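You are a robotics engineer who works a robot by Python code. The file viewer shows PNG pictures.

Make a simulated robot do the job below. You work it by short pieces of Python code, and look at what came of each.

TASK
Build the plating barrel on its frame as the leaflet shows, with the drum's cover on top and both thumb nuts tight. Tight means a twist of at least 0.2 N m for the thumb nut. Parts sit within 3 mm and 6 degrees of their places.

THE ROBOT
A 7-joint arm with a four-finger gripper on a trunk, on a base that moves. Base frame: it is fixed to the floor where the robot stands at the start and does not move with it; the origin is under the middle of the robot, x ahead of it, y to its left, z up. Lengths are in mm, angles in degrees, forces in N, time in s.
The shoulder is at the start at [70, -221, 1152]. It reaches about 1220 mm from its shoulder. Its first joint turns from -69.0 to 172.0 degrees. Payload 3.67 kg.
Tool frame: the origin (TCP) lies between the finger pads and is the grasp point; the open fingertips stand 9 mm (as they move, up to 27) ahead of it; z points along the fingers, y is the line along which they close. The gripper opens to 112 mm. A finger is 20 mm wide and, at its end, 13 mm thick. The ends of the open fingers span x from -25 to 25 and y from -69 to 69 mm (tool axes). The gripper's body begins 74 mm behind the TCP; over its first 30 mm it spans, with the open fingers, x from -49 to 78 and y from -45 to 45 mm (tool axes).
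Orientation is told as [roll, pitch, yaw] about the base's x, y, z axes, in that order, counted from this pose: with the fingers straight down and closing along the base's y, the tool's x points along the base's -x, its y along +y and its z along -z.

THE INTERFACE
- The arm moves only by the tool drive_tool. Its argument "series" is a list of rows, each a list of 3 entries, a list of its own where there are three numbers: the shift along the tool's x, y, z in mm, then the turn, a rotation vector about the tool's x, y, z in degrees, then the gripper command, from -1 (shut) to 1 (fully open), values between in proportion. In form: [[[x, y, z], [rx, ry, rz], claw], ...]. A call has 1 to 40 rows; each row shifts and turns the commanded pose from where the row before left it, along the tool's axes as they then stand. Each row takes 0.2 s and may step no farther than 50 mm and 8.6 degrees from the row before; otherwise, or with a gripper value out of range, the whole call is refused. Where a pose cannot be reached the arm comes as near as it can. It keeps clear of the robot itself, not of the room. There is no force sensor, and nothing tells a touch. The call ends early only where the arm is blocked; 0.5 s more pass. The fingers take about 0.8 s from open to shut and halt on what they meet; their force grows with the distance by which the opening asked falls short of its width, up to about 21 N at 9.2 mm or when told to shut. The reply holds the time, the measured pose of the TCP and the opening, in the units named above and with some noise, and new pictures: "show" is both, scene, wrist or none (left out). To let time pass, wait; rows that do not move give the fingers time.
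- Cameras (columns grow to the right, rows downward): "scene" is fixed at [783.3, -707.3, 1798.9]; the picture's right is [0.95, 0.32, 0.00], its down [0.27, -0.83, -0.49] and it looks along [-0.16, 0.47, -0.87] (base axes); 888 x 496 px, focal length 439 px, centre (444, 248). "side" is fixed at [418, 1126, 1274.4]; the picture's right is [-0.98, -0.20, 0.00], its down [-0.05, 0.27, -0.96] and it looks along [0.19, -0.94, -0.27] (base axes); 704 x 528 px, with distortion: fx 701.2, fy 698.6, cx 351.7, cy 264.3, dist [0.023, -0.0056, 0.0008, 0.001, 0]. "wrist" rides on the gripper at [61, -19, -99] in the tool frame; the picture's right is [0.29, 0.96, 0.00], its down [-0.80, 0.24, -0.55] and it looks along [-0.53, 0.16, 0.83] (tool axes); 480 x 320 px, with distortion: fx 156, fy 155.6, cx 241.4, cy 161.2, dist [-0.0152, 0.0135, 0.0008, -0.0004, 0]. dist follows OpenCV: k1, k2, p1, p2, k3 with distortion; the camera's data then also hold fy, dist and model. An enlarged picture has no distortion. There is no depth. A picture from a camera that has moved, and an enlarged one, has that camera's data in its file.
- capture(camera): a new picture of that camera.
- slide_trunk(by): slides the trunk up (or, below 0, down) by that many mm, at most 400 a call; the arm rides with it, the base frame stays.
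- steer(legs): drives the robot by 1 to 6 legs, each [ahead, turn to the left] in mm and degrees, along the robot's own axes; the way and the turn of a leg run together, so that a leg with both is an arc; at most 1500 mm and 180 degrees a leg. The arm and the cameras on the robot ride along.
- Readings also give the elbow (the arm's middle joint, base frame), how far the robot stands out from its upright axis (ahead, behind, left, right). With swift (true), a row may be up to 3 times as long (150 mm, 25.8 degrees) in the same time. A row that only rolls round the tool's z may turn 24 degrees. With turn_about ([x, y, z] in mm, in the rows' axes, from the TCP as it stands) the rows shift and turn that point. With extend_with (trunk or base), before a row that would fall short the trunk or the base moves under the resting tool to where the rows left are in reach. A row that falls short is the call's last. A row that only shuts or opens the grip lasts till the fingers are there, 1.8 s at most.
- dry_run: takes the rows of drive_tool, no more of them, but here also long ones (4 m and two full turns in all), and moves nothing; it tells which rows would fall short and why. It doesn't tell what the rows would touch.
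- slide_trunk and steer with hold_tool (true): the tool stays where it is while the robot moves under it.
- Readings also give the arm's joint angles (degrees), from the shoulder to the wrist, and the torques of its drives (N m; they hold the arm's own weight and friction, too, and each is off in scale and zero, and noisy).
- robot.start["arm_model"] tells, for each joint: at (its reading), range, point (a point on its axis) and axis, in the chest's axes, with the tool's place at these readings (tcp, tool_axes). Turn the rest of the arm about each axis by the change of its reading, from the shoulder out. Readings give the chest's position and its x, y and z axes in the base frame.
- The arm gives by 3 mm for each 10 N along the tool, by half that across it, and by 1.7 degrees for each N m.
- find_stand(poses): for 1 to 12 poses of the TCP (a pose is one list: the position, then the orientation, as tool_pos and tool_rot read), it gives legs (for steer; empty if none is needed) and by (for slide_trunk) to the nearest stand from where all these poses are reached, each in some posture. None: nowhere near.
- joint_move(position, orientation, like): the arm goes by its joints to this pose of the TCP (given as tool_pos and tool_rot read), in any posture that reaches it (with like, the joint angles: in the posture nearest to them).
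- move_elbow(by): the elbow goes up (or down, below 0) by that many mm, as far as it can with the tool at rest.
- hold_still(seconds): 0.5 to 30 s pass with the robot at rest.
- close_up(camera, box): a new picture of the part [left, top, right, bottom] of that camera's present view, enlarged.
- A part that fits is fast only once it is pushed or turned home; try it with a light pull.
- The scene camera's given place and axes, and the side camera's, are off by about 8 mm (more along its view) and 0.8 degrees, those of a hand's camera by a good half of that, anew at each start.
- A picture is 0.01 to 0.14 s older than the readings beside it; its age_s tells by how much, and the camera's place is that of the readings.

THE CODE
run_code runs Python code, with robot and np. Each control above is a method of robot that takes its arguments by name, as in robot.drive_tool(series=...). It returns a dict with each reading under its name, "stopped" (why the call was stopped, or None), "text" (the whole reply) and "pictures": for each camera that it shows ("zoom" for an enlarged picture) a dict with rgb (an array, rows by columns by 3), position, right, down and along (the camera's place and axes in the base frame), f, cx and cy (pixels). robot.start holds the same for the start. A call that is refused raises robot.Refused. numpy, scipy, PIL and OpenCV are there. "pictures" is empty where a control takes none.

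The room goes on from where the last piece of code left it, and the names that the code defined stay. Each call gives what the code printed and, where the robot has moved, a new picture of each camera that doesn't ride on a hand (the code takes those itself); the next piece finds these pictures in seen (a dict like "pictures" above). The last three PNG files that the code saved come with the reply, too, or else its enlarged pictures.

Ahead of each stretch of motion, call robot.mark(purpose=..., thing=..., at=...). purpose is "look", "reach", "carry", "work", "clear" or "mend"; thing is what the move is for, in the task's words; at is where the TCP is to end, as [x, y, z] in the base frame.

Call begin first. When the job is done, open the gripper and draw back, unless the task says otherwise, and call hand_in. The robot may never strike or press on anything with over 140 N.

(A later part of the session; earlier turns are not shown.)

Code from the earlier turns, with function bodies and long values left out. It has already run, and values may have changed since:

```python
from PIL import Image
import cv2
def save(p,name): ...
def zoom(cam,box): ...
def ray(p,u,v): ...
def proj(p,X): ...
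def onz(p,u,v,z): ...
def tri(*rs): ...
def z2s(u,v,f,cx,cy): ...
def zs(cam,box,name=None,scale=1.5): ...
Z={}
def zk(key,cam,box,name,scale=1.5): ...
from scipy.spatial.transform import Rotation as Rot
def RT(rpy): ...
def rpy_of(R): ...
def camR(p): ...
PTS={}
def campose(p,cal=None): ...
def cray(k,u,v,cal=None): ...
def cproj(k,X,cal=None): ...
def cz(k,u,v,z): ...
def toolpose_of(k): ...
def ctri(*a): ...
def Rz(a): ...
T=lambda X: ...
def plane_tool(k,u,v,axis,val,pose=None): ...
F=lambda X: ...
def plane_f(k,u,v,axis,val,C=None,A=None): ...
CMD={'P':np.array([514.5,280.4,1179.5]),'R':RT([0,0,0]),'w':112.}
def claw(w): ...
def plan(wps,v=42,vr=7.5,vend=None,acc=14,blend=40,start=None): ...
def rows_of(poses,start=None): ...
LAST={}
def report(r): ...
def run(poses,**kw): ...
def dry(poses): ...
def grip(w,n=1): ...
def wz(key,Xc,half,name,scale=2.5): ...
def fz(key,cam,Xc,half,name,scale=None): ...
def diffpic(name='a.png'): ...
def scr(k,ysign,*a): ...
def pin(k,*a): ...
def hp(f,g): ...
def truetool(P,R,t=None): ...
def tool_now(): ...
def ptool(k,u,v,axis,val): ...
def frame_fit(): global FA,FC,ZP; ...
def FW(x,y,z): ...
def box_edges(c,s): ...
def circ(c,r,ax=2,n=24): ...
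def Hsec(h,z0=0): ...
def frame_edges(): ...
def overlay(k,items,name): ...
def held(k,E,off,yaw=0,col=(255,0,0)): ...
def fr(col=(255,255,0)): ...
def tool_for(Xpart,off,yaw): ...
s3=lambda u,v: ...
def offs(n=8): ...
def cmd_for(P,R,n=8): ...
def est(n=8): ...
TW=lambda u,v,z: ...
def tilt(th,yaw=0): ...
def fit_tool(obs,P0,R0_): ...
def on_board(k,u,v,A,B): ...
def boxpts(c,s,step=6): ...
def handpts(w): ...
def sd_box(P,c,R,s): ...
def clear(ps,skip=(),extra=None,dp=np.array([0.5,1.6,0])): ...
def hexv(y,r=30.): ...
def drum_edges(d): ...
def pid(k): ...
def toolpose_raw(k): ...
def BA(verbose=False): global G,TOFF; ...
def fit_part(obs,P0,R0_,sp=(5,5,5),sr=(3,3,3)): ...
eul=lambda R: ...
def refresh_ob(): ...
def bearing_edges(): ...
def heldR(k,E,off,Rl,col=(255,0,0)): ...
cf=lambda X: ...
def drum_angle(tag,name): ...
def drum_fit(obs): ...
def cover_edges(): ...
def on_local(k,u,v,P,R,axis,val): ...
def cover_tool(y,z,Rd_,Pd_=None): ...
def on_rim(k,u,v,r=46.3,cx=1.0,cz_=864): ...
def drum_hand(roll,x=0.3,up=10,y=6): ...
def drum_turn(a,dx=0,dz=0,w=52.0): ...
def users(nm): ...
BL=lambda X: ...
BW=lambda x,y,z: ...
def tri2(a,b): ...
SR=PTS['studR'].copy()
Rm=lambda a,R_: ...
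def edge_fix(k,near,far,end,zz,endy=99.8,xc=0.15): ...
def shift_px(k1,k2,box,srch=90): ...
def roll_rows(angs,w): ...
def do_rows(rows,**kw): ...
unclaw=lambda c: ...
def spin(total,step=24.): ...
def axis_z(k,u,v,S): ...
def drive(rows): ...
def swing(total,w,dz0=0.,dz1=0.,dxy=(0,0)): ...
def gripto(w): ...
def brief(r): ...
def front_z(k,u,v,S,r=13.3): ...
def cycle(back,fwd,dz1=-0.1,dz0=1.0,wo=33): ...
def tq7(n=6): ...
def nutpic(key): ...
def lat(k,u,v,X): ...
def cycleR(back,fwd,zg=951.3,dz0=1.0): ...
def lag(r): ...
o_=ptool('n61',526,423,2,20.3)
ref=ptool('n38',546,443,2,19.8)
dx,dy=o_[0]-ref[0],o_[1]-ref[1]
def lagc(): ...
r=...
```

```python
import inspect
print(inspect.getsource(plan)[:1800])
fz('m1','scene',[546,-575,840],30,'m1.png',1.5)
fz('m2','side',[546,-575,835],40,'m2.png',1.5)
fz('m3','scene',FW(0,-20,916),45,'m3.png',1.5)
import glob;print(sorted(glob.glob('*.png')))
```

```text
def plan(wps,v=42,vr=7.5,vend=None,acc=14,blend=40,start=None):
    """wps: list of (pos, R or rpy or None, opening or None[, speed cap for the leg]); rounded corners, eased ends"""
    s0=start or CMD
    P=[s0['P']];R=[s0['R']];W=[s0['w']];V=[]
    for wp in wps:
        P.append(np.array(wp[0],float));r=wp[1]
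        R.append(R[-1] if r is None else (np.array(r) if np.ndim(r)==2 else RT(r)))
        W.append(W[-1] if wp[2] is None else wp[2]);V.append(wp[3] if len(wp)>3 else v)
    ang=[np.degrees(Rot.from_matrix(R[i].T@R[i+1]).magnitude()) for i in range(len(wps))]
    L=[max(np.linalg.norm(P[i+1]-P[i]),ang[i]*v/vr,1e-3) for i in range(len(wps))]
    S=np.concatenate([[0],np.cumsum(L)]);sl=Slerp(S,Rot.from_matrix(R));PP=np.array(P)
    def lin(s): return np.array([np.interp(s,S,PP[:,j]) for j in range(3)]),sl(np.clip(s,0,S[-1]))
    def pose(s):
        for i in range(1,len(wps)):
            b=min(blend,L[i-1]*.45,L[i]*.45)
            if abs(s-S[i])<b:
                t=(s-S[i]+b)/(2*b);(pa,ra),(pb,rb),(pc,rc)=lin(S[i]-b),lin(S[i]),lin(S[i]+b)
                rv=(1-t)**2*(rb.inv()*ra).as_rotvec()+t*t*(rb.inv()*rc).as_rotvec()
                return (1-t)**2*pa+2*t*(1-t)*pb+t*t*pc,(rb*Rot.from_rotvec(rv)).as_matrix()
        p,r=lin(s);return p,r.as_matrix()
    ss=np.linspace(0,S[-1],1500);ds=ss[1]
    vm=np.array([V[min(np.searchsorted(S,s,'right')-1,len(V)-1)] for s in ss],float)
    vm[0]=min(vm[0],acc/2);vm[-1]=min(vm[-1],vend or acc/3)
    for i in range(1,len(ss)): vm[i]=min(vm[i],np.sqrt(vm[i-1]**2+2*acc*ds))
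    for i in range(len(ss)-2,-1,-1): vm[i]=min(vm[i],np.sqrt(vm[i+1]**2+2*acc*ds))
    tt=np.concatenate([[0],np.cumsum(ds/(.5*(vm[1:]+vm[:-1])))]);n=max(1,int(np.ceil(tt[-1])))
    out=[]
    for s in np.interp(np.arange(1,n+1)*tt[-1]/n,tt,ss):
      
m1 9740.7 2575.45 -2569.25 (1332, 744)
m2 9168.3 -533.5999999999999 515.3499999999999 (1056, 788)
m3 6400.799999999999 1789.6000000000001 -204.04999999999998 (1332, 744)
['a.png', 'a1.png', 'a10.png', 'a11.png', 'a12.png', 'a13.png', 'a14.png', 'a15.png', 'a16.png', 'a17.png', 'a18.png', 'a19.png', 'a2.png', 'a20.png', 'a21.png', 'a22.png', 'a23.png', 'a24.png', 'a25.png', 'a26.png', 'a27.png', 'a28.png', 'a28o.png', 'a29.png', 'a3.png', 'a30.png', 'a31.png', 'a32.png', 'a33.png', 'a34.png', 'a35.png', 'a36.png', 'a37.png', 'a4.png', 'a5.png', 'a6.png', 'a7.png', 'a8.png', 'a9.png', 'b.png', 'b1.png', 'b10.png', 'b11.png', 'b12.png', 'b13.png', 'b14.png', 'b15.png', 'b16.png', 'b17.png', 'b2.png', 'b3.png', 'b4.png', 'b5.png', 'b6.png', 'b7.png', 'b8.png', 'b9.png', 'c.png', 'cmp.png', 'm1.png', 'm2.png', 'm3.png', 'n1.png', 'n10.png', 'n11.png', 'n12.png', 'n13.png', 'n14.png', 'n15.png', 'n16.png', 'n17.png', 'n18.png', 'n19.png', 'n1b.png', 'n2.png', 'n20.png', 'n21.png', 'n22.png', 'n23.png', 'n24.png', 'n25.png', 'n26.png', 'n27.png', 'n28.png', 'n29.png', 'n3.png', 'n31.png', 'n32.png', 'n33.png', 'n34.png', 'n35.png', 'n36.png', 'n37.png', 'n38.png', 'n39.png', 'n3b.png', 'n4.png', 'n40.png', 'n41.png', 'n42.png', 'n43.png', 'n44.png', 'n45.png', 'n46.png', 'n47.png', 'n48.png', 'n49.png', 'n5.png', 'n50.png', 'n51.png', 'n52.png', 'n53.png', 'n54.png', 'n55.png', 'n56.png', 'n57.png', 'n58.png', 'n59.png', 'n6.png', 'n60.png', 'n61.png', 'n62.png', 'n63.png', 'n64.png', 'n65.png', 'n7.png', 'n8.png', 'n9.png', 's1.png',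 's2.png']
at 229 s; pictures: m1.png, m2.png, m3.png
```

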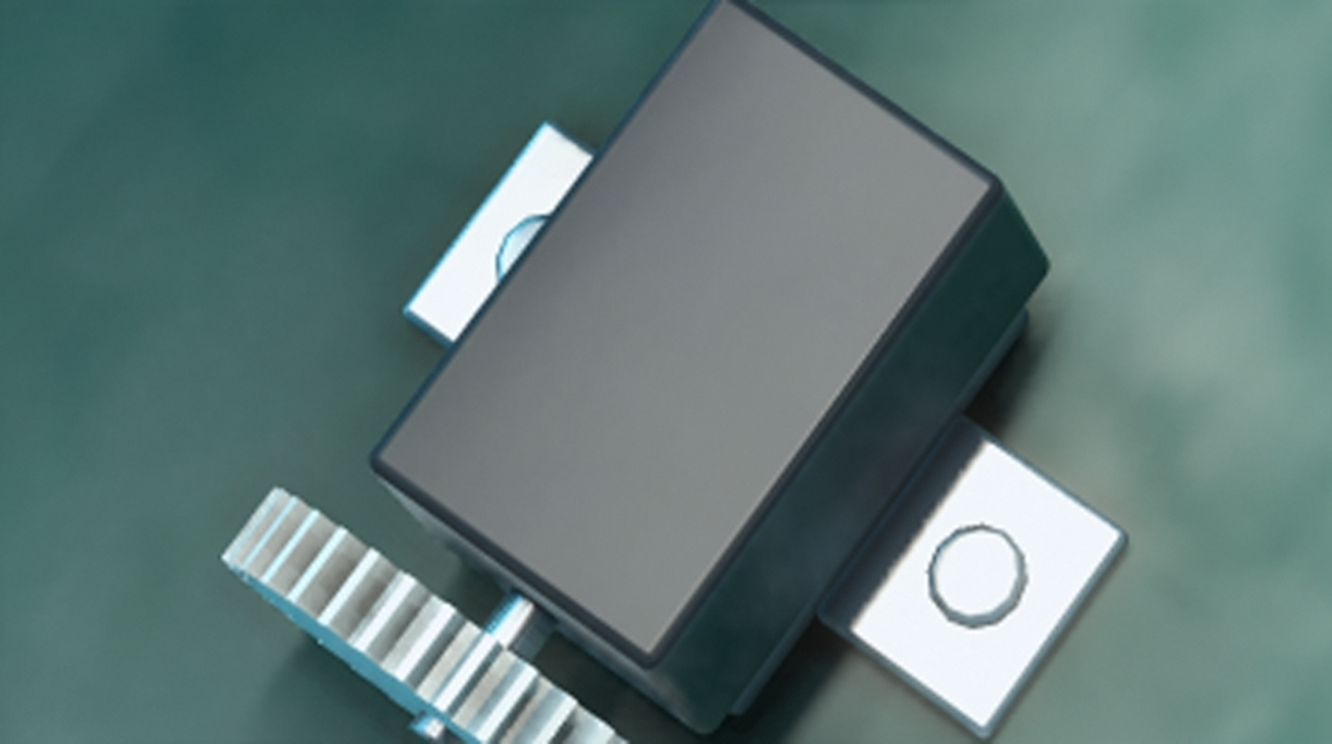

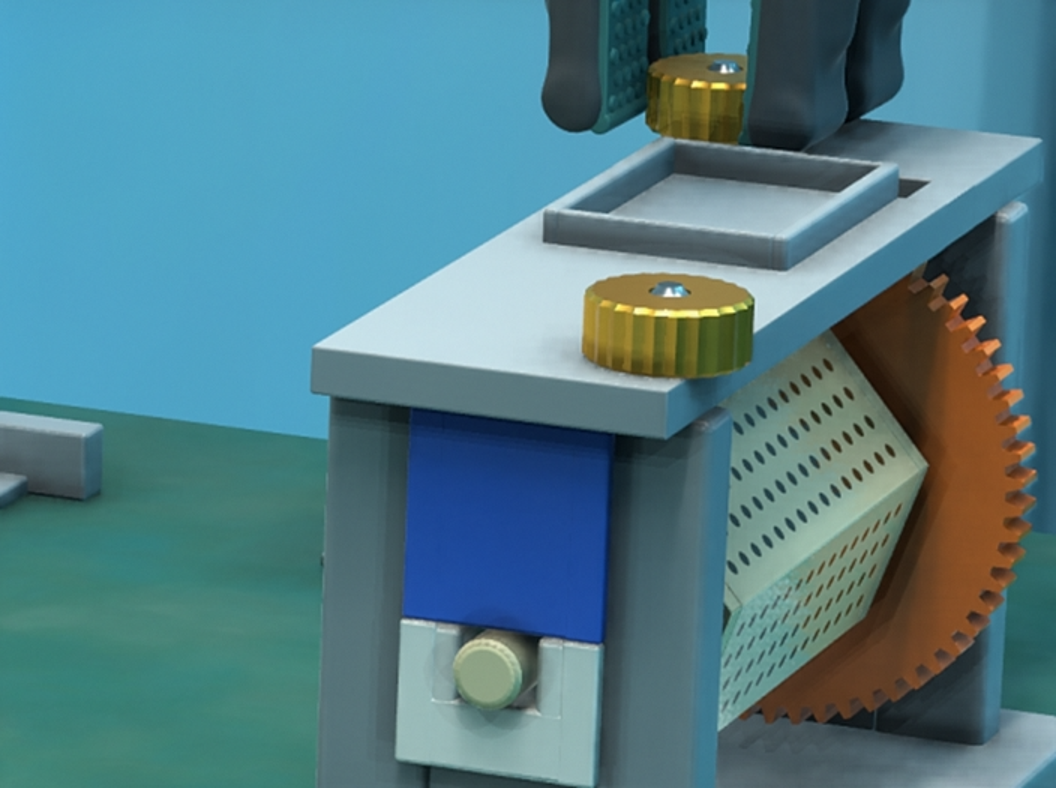

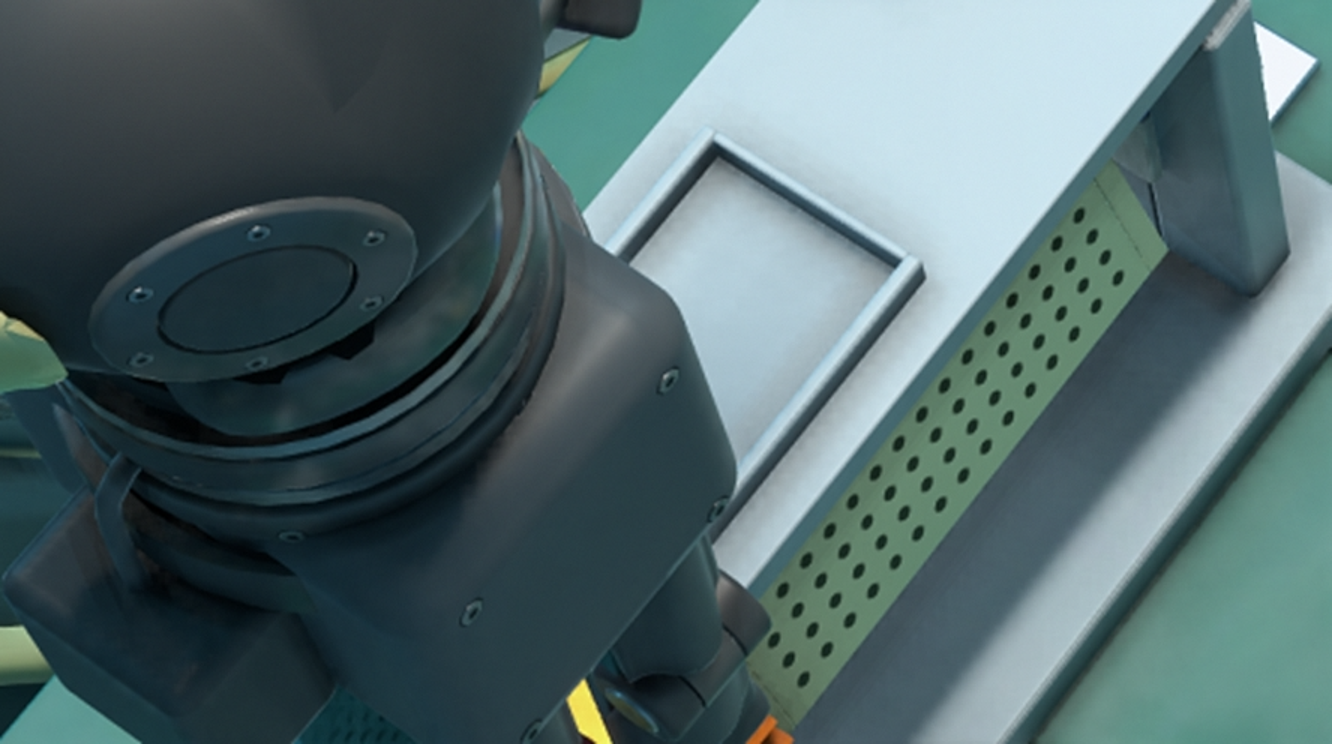

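```python
fz('m1','scene',[543,-580,835],42,'m1.png',1.5)
s=robot.capture(camera='scene')['pictures']['scene'];Image.fromarray(s['rgb']).resize((1776,992),Image.BICUBIC).save('m2.png')
s=robot.capture(camera='side')['pictures']['side'];Image.fromarray(s['rgb']).resize((1408,1056),Image.BICUBIC).save('m3.png')
```

```text
m1 6945.599999999999 2059.3 -1756.8500000000001 (1332, 744)
at 229 s; pictures: m1.png, m2.png, m3.png
```

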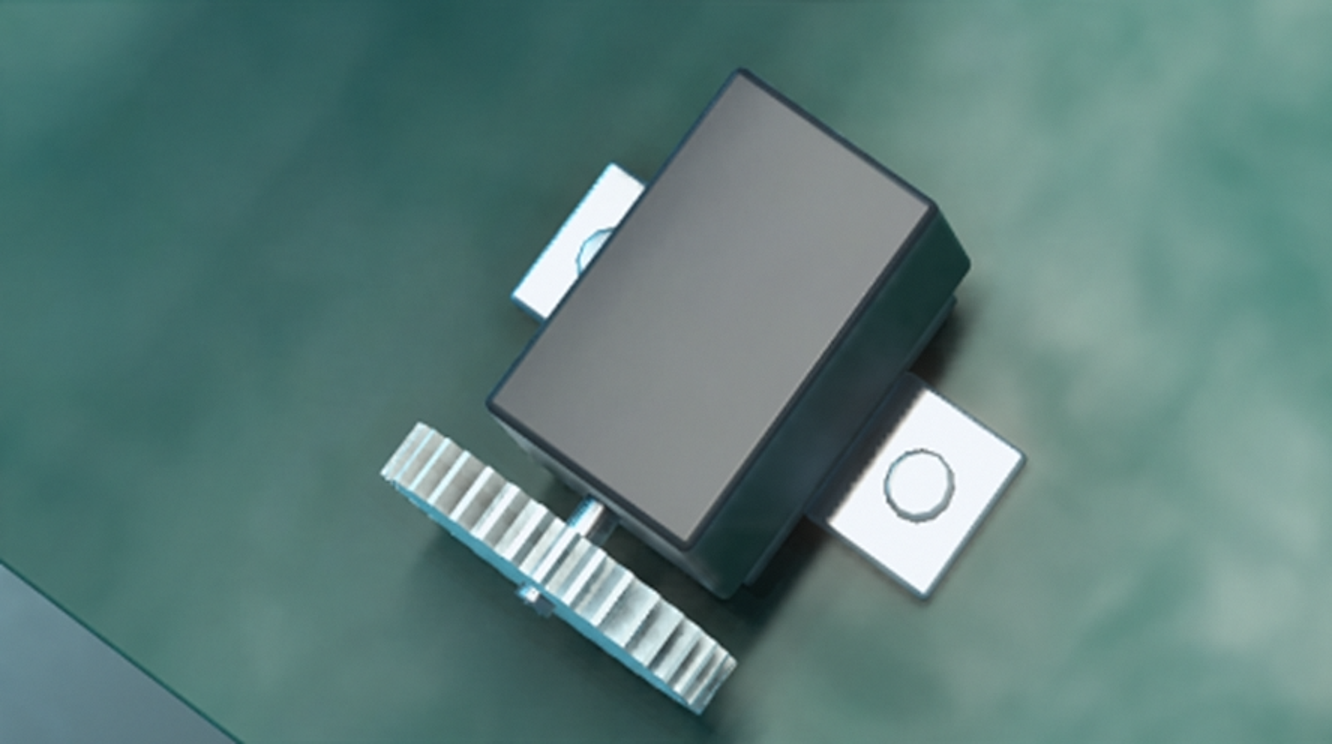

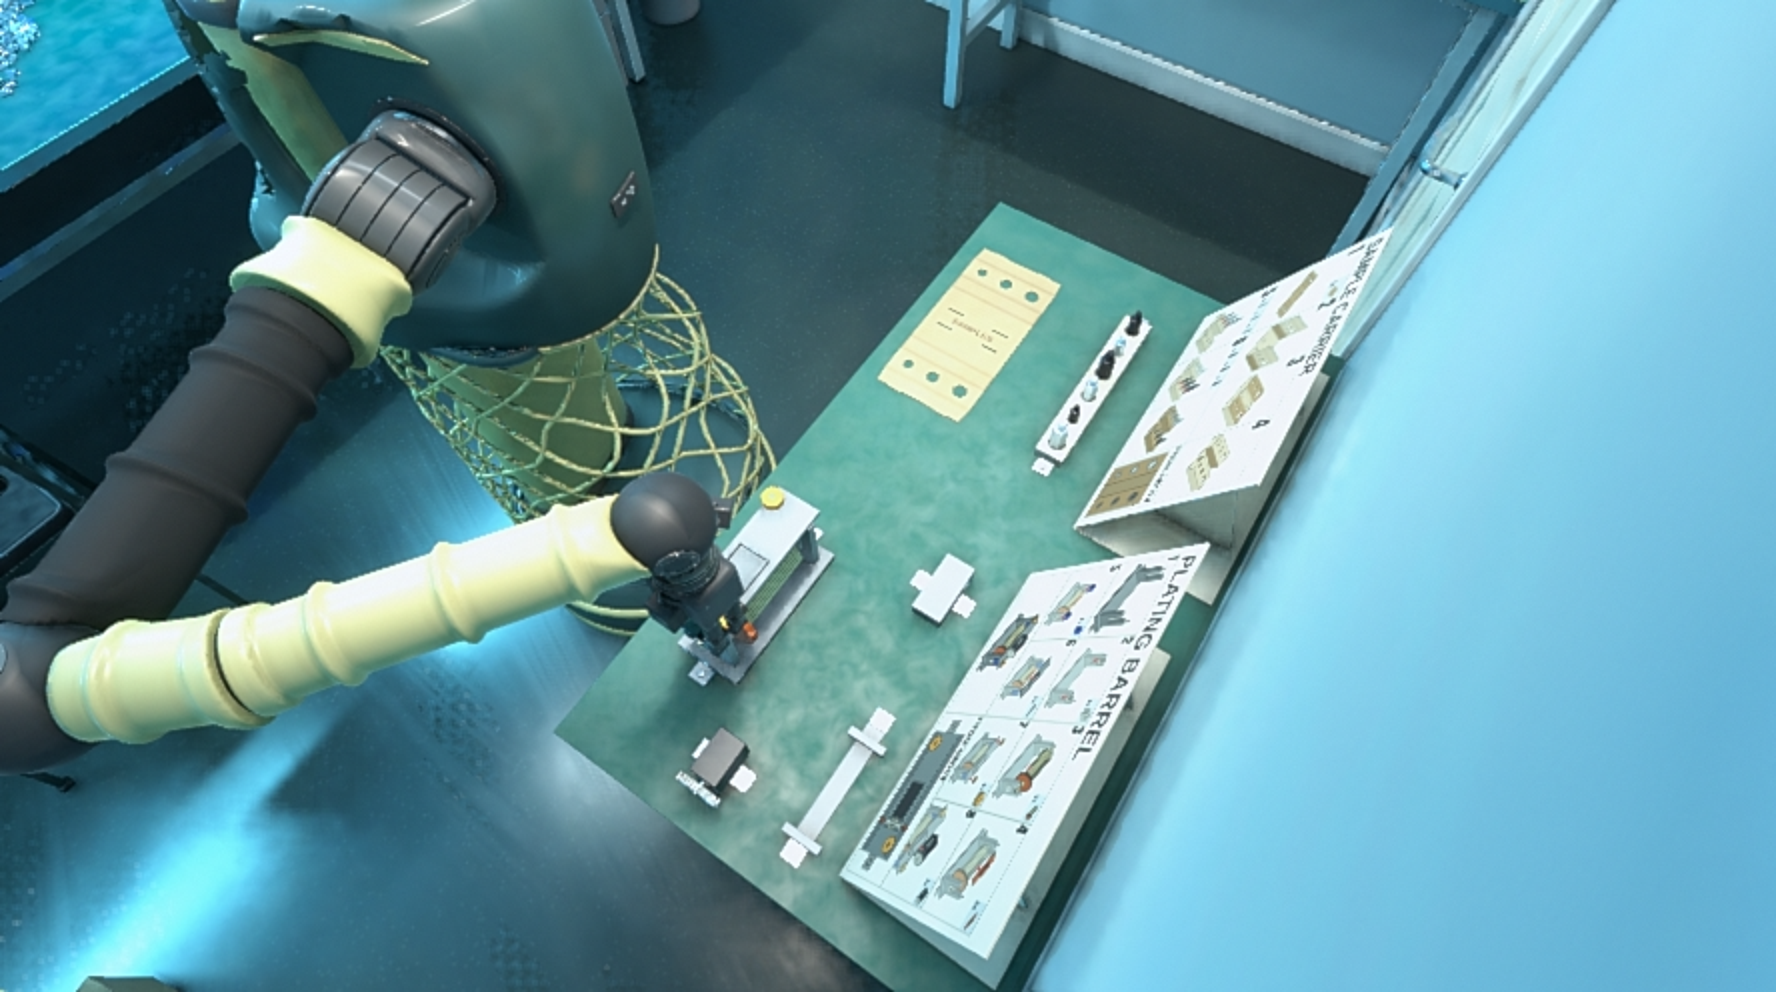

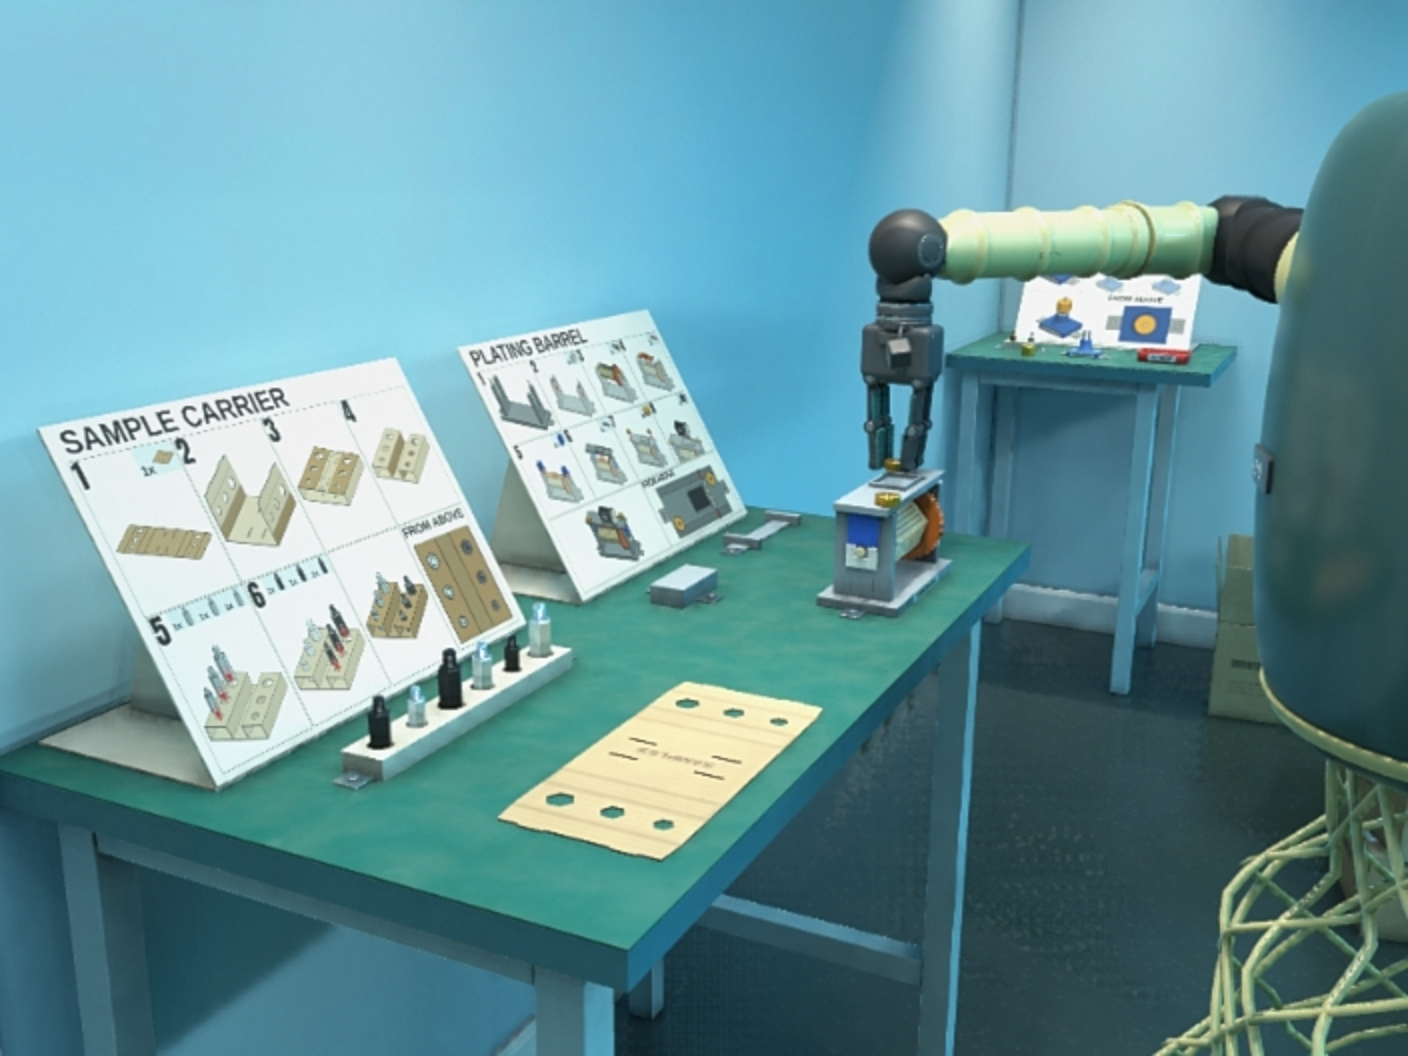

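```python
np.set_printoptions(precision=2,suppress=True)
top=[(740,69),(935,204),(687,548),(487,405)]
for z in (848.2,):
    T=np.array([cz('m1',u,v,z) for u,v in top]);print(T,F(T[0]),F(T[1]),F(T[2]),F(T[3]))
    print([np.linalg.norm(T[i]-T[(i+1)%4]) for i in range(4)],T.mean(0))
    print(np.degrees(np.arctan2(*(T[1]-T[0])[1::-1])),np.degrees(np.arctan2(*(T[2]-T[3])[1::-1])),np.degrees(np.arctan2(*(T[0]-T[3])[1::-1]))-90,np.degrees(np.arctan2(*(T[1]-T[2])[1::-1]))-90)
xf=F(T[1])[0];print('bottom fl',plane_f('m1',970,264,0,xf),'bottom fr',plane_f('m1',725,598,0,F(T[2])[0]))
yb=F(T[2])[1]
print('shaft at body',plane_f('m1',592,508,1,yb))
xm=F(T.mean(0))[0]
print('shaft',plane_f('m1',592,508,0,xm),'end',plane_f('m1',531,601,0,xm))
for u,v in [(381,472),(421,421),(700,713),(737,662)]: print((u,v),plane_f('m1',u,v,2,833))
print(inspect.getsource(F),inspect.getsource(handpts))
print(PTS)
```

```text
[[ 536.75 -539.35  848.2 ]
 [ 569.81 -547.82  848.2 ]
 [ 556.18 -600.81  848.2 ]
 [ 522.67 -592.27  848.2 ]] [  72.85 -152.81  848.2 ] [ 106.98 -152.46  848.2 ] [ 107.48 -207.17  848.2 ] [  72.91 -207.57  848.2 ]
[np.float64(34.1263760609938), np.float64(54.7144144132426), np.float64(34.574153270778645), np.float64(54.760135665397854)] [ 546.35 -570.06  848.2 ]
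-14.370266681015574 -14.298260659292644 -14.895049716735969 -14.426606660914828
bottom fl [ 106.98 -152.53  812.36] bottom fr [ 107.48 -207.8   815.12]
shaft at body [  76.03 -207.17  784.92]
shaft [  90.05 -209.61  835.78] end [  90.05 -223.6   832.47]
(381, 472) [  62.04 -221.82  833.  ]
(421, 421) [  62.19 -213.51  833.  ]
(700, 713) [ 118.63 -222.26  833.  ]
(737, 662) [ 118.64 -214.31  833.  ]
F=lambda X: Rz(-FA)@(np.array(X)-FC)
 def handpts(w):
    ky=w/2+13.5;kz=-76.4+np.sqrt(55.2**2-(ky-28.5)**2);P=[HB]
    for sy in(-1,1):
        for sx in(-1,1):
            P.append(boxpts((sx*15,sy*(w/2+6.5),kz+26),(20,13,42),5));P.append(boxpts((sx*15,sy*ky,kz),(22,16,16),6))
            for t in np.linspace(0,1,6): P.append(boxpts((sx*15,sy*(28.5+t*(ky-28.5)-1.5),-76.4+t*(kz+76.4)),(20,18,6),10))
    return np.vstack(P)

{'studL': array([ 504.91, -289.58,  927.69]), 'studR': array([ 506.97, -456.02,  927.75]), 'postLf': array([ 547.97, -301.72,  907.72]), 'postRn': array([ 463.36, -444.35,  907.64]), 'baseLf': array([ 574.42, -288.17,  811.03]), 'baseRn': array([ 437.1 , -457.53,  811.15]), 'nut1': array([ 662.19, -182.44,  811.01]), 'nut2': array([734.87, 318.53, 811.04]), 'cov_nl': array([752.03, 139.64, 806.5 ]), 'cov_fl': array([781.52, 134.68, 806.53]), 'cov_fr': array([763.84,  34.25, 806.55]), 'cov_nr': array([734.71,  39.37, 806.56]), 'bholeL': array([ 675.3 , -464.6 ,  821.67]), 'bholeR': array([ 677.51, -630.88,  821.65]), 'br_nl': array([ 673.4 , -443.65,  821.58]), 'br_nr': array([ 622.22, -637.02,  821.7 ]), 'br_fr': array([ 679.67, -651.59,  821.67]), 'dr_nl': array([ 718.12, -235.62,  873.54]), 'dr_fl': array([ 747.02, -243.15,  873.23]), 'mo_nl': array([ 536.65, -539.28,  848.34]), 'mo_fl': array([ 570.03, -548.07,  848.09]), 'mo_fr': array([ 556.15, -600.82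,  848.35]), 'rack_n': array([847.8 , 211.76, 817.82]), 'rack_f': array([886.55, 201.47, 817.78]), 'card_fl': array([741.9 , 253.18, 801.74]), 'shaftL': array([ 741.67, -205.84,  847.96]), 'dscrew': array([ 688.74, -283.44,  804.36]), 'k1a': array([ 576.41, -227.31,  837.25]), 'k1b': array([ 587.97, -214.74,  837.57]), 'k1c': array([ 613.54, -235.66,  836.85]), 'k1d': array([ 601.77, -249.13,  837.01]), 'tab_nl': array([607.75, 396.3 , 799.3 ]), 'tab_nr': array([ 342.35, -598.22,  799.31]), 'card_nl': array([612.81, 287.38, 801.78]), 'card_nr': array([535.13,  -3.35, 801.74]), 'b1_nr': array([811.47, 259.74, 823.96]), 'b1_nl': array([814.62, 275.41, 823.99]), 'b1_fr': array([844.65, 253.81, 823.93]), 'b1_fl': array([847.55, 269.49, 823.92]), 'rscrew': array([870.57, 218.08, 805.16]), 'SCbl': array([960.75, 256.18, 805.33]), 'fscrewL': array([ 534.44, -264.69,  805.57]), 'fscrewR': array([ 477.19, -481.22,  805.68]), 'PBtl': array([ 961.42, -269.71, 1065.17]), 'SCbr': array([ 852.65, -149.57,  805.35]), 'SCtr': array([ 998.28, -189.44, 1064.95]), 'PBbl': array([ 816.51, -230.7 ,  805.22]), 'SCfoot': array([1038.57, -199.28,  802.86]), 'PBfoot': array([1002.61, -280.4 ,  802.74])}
at 229 s; pictures: none, as the robot has not moved
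```

```python
ks=[k for k,v in Z.items() if v.get('cam')=='side']
print(len(Z),ks)
print([ (k,Z[k].get('age_s'),Z[k].get('time')) for k in ks][:3], Z[ks[-1]].keys())
from PIL import ImageDraw
def sheet(keys,name,w=300,cols=6):
    h_=int(w*0.75);rows=(len(keys)+cols-1)//cols;im=Image.new('RGB',(w*cols,h_*rows))
    for i,k in enumerate(keys):
        t=Image.fromarray(Z[k]['rgb']).resize((w,h_),Image.LANCZOS);ImageDraw.Draw(t).text((4,4),k,fill=(255,0,0));im.paste(t,((i%cols)*w,(i//cols)*h_))
    im.save(name)
sheet(ks[:36],'m1.png');sheet(ks[36:72],'m2.png')
if len(ks)>72: sheet(ks[72:],'m3.png')
```

```text
238 ['fr_sd', 'k_sd', 'd_sd', 'w_sd', 'c_sd', 'g_sd', 't_sd', 'ls_sd', 'g2_sd', 'wall_sd', 'g1_sd', 'b1_sd', 'g2b_sd', 'g4_sd', 'g4b_sd', 'g5_sd', 'g6_sd', 'g7_sd', 'gap_sd1', 'gap_sd2', 'g8_sd', 'g12_sd', 'g16_sd', 'g17_sd', 'g18_sd', 'g19_sd', 'g20_sd', 'g21_sd', 'g22_sd', 'g23_sd', 'c2_sd', 'g24_sd', 'g26_sd', 'g27_sd', 'g28_sd', 'g29_sd', 'g30_sd', 'g31_sd', 'g32_sd', 'a2', 'a4', 'a6', 'a8', 'a10', 'a12', 'a13', 'a15', 'a18', 'a20', 'a23', 'a24', 'a26', 'a28', 'a30', 'a31', 'a32', 'a33', 'a35', 'a36', 'a37', 'b2', 'b5', 'b6', 'b9', 'b11', 'b14', 'b16', 'n1', 'n3', 'n6', 'n7', 'n9', 'n11', 'n14', 'n16', 'n18', 'n20', 'n21', 'n25', 'n26', 'n27', 'n29', 'n37', 'n40', 'n42', 'n43', 'n46', 'n48', 'n50', 'n53', 'n56', 'n58', 'n60', 'n62', 'm2']
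[('fr_sd', 0.02, None), ('k_sd', 0.02, None), ('d_sd', 0.02, None)] dict_keys(['position', 'right', 'down', 'along', 'f', 'cx', 'cy', 'age_s', 'rgb', 'cam'])
at 229 s; pictures: m1.png, m2.png, m3.png
```

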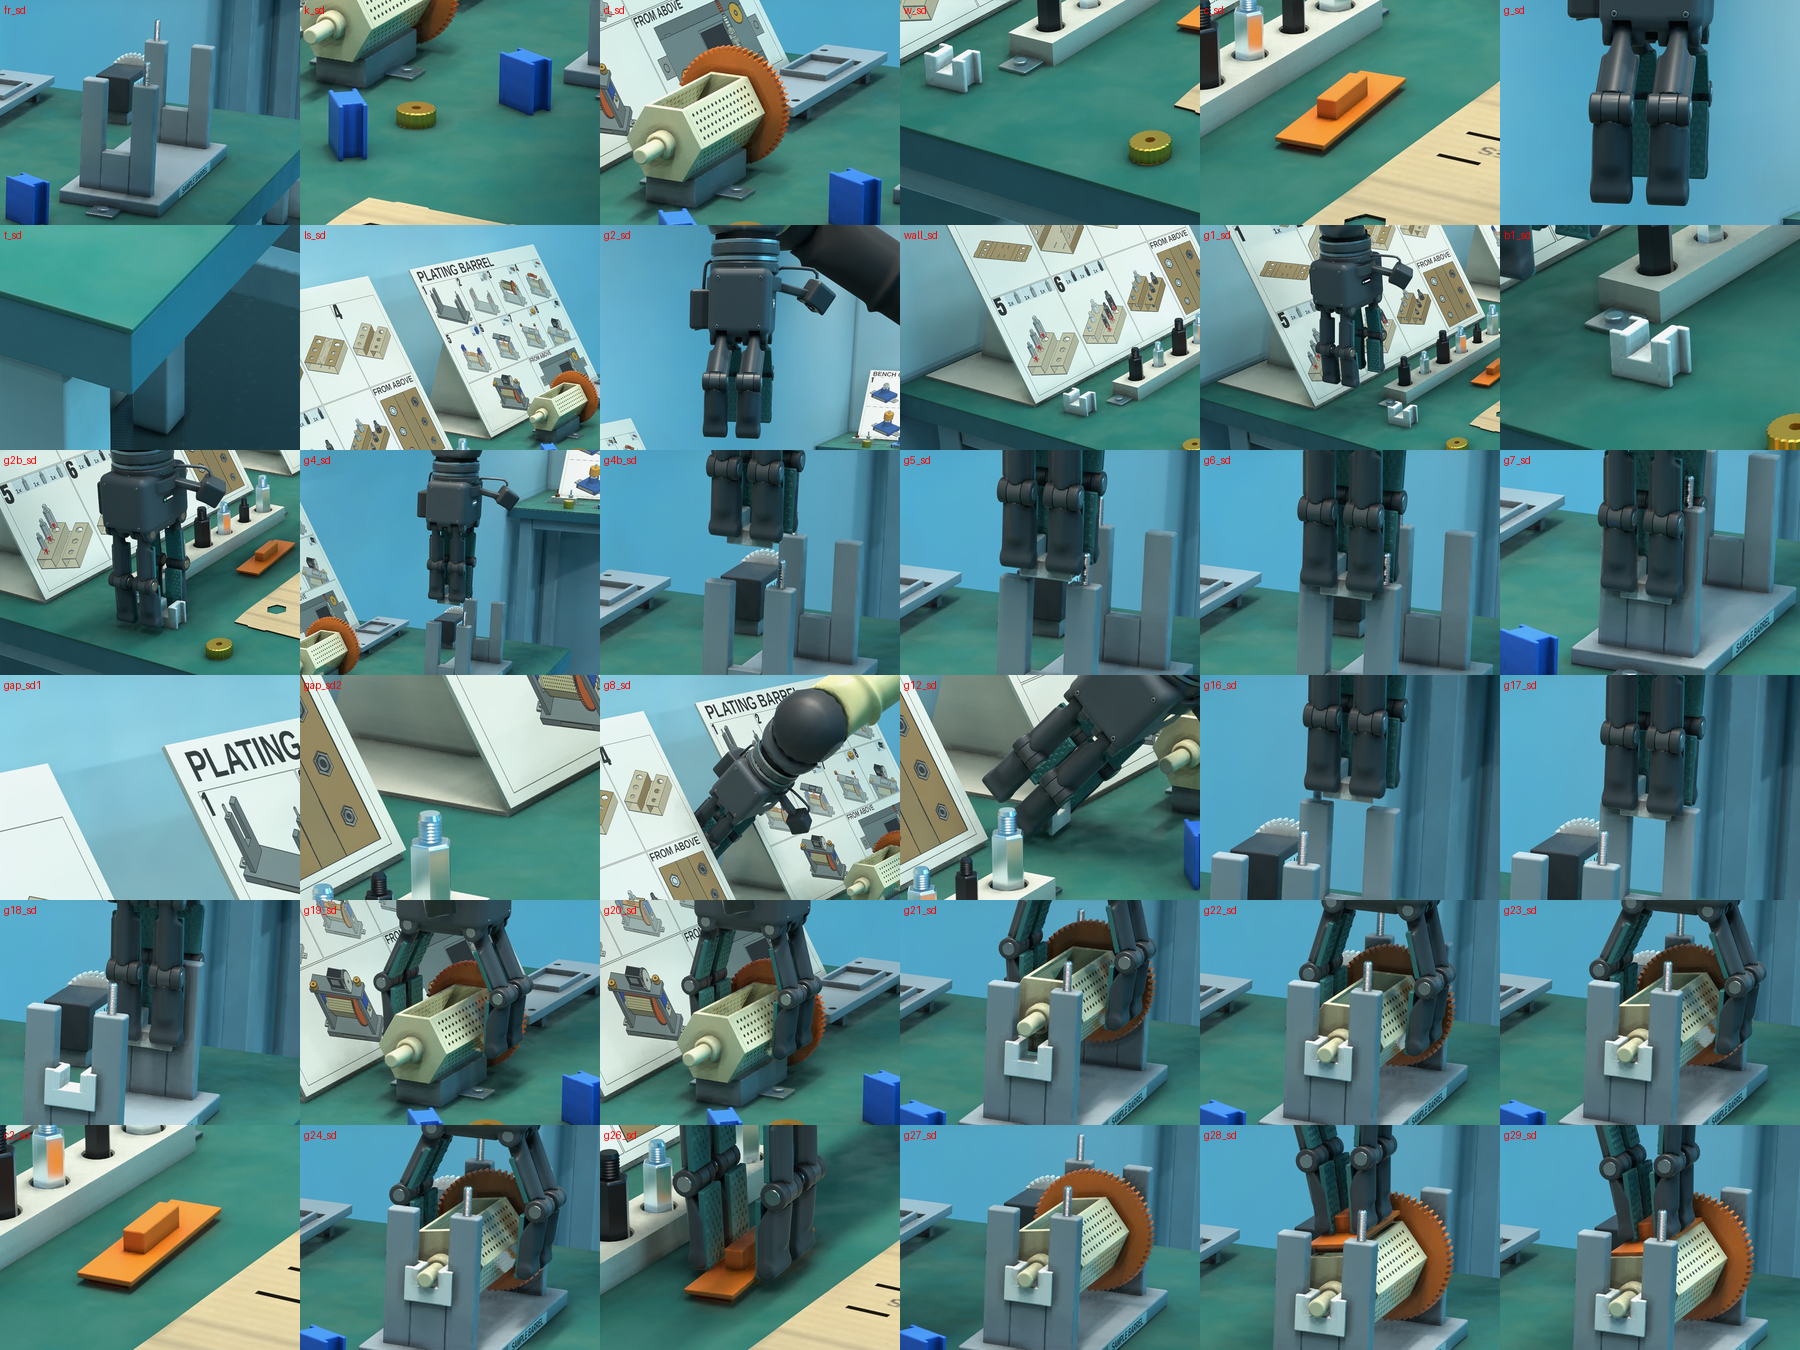

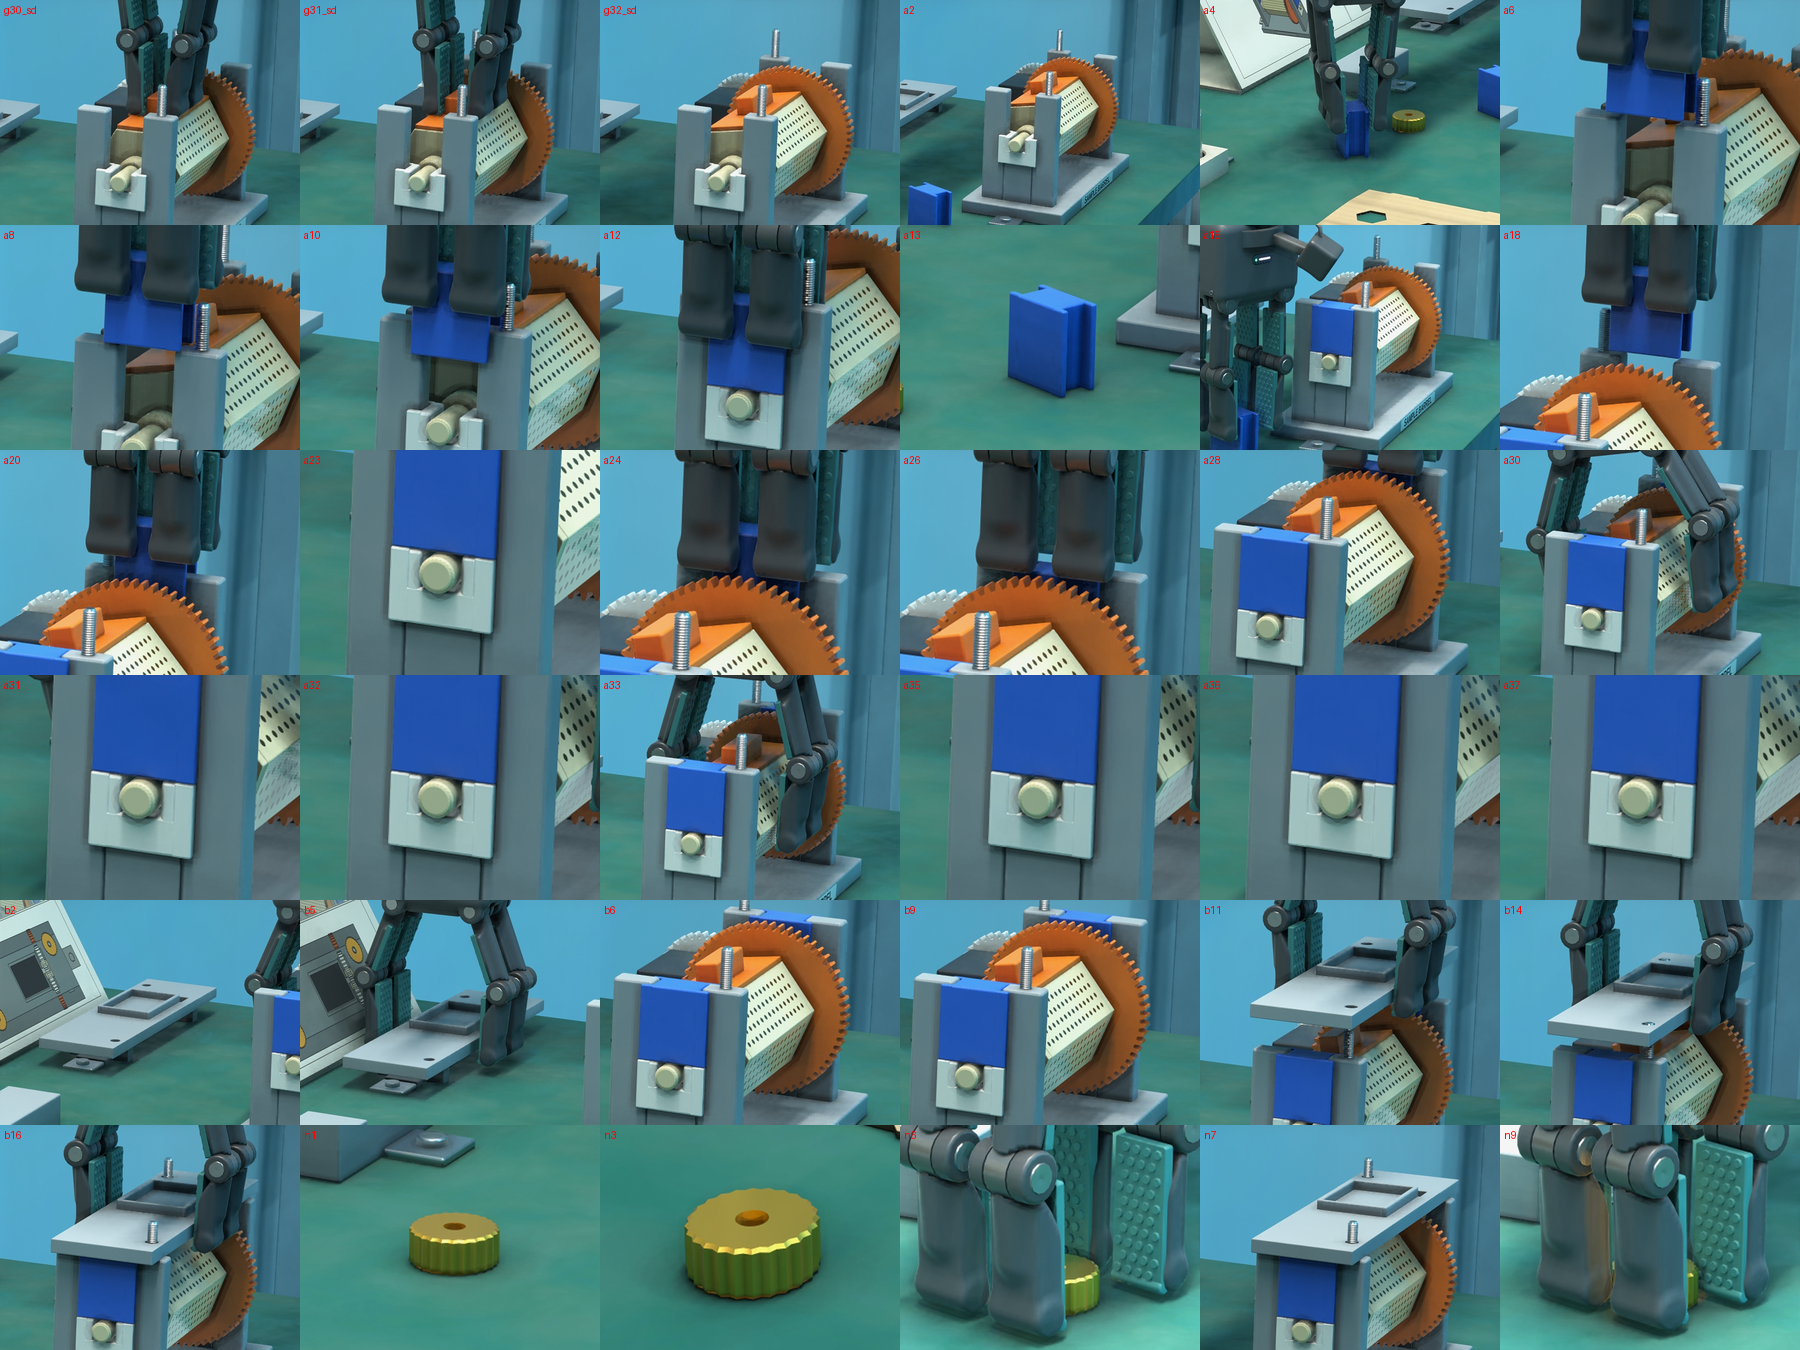

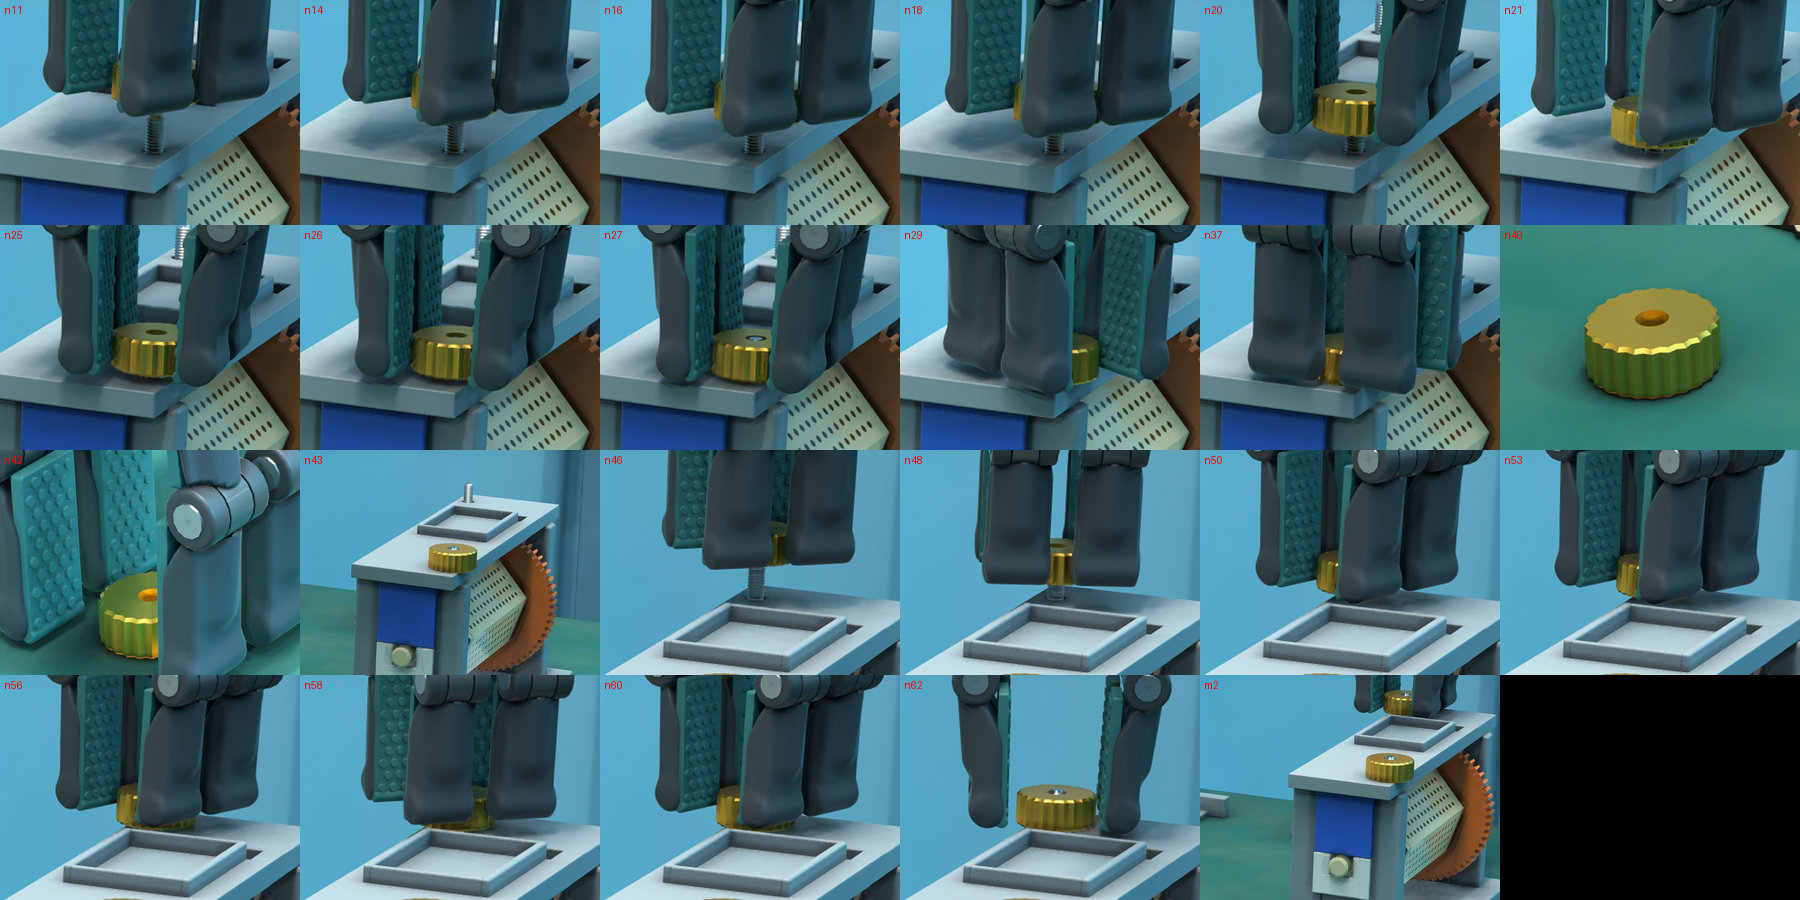

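```python
def Ry(a): return Rot.from_euler('y',a,degrees=True).as_matrix()
def drum_pt(p,roll,c=(0.4,0,864.0)): 
    q=Ry(roll)@np.array(p,float)+np.array(c);return FW(*q)
def rollcrop(k,size=360,mm=26):
    c=drum_pt((-29.7,-44.5,0),6);u,v=cproj(k,c)[0];o,_=campose(Z[k]);s=Z[k]['f']/np.linalg.norm(c-o);sc=size/(mm*s)
    M=np.array([[sc,0,size/2-sc*u],[0,sc,size/2-sc*v]]);im=cv2.warpAffine(np.ascontiguousarray(Z[k]['rgb']),M,(size,size),flags=cv2.INTER_CUBIC)
    for a in (-12,-6,0,6,12,18):
        p=M@np.append(cproj(k,drum_pt((-29.7,-44.5,0),a))[0],1);cv2.line(im,(int(p[0])+3,int(round(p[1]))),(int(p[0])+25,int(round(p[1]))),(255,255,0),1);cv2.putText(im,str(a),(int(p[0])+28,int(p[1])+4),0,.4,(255,255,0))
    cv2.putText(im,k,(4,14),0,.5,(255,0,0));return im
def rollsheet(keys,name,cols=5):
    ims=[rollcrop(k) for k in keys]
    while len(ims)%cols: ims.append(np.zeros_like(ims[0]))
    Image.fromarray(np.vstack([np.hstack(ims[i:i+cols]) for i in range(0,len(ims),cols)])).save(name)
rollsheet(['g27_sd','g28_sd','g29_sd','g30_sd','g31_sd','g32_sd','a2','a15','a28','b6','b9','b14','n7','n43','m2'],'m1.png')
```

```text
at 229 s; pictures: m1.png
```

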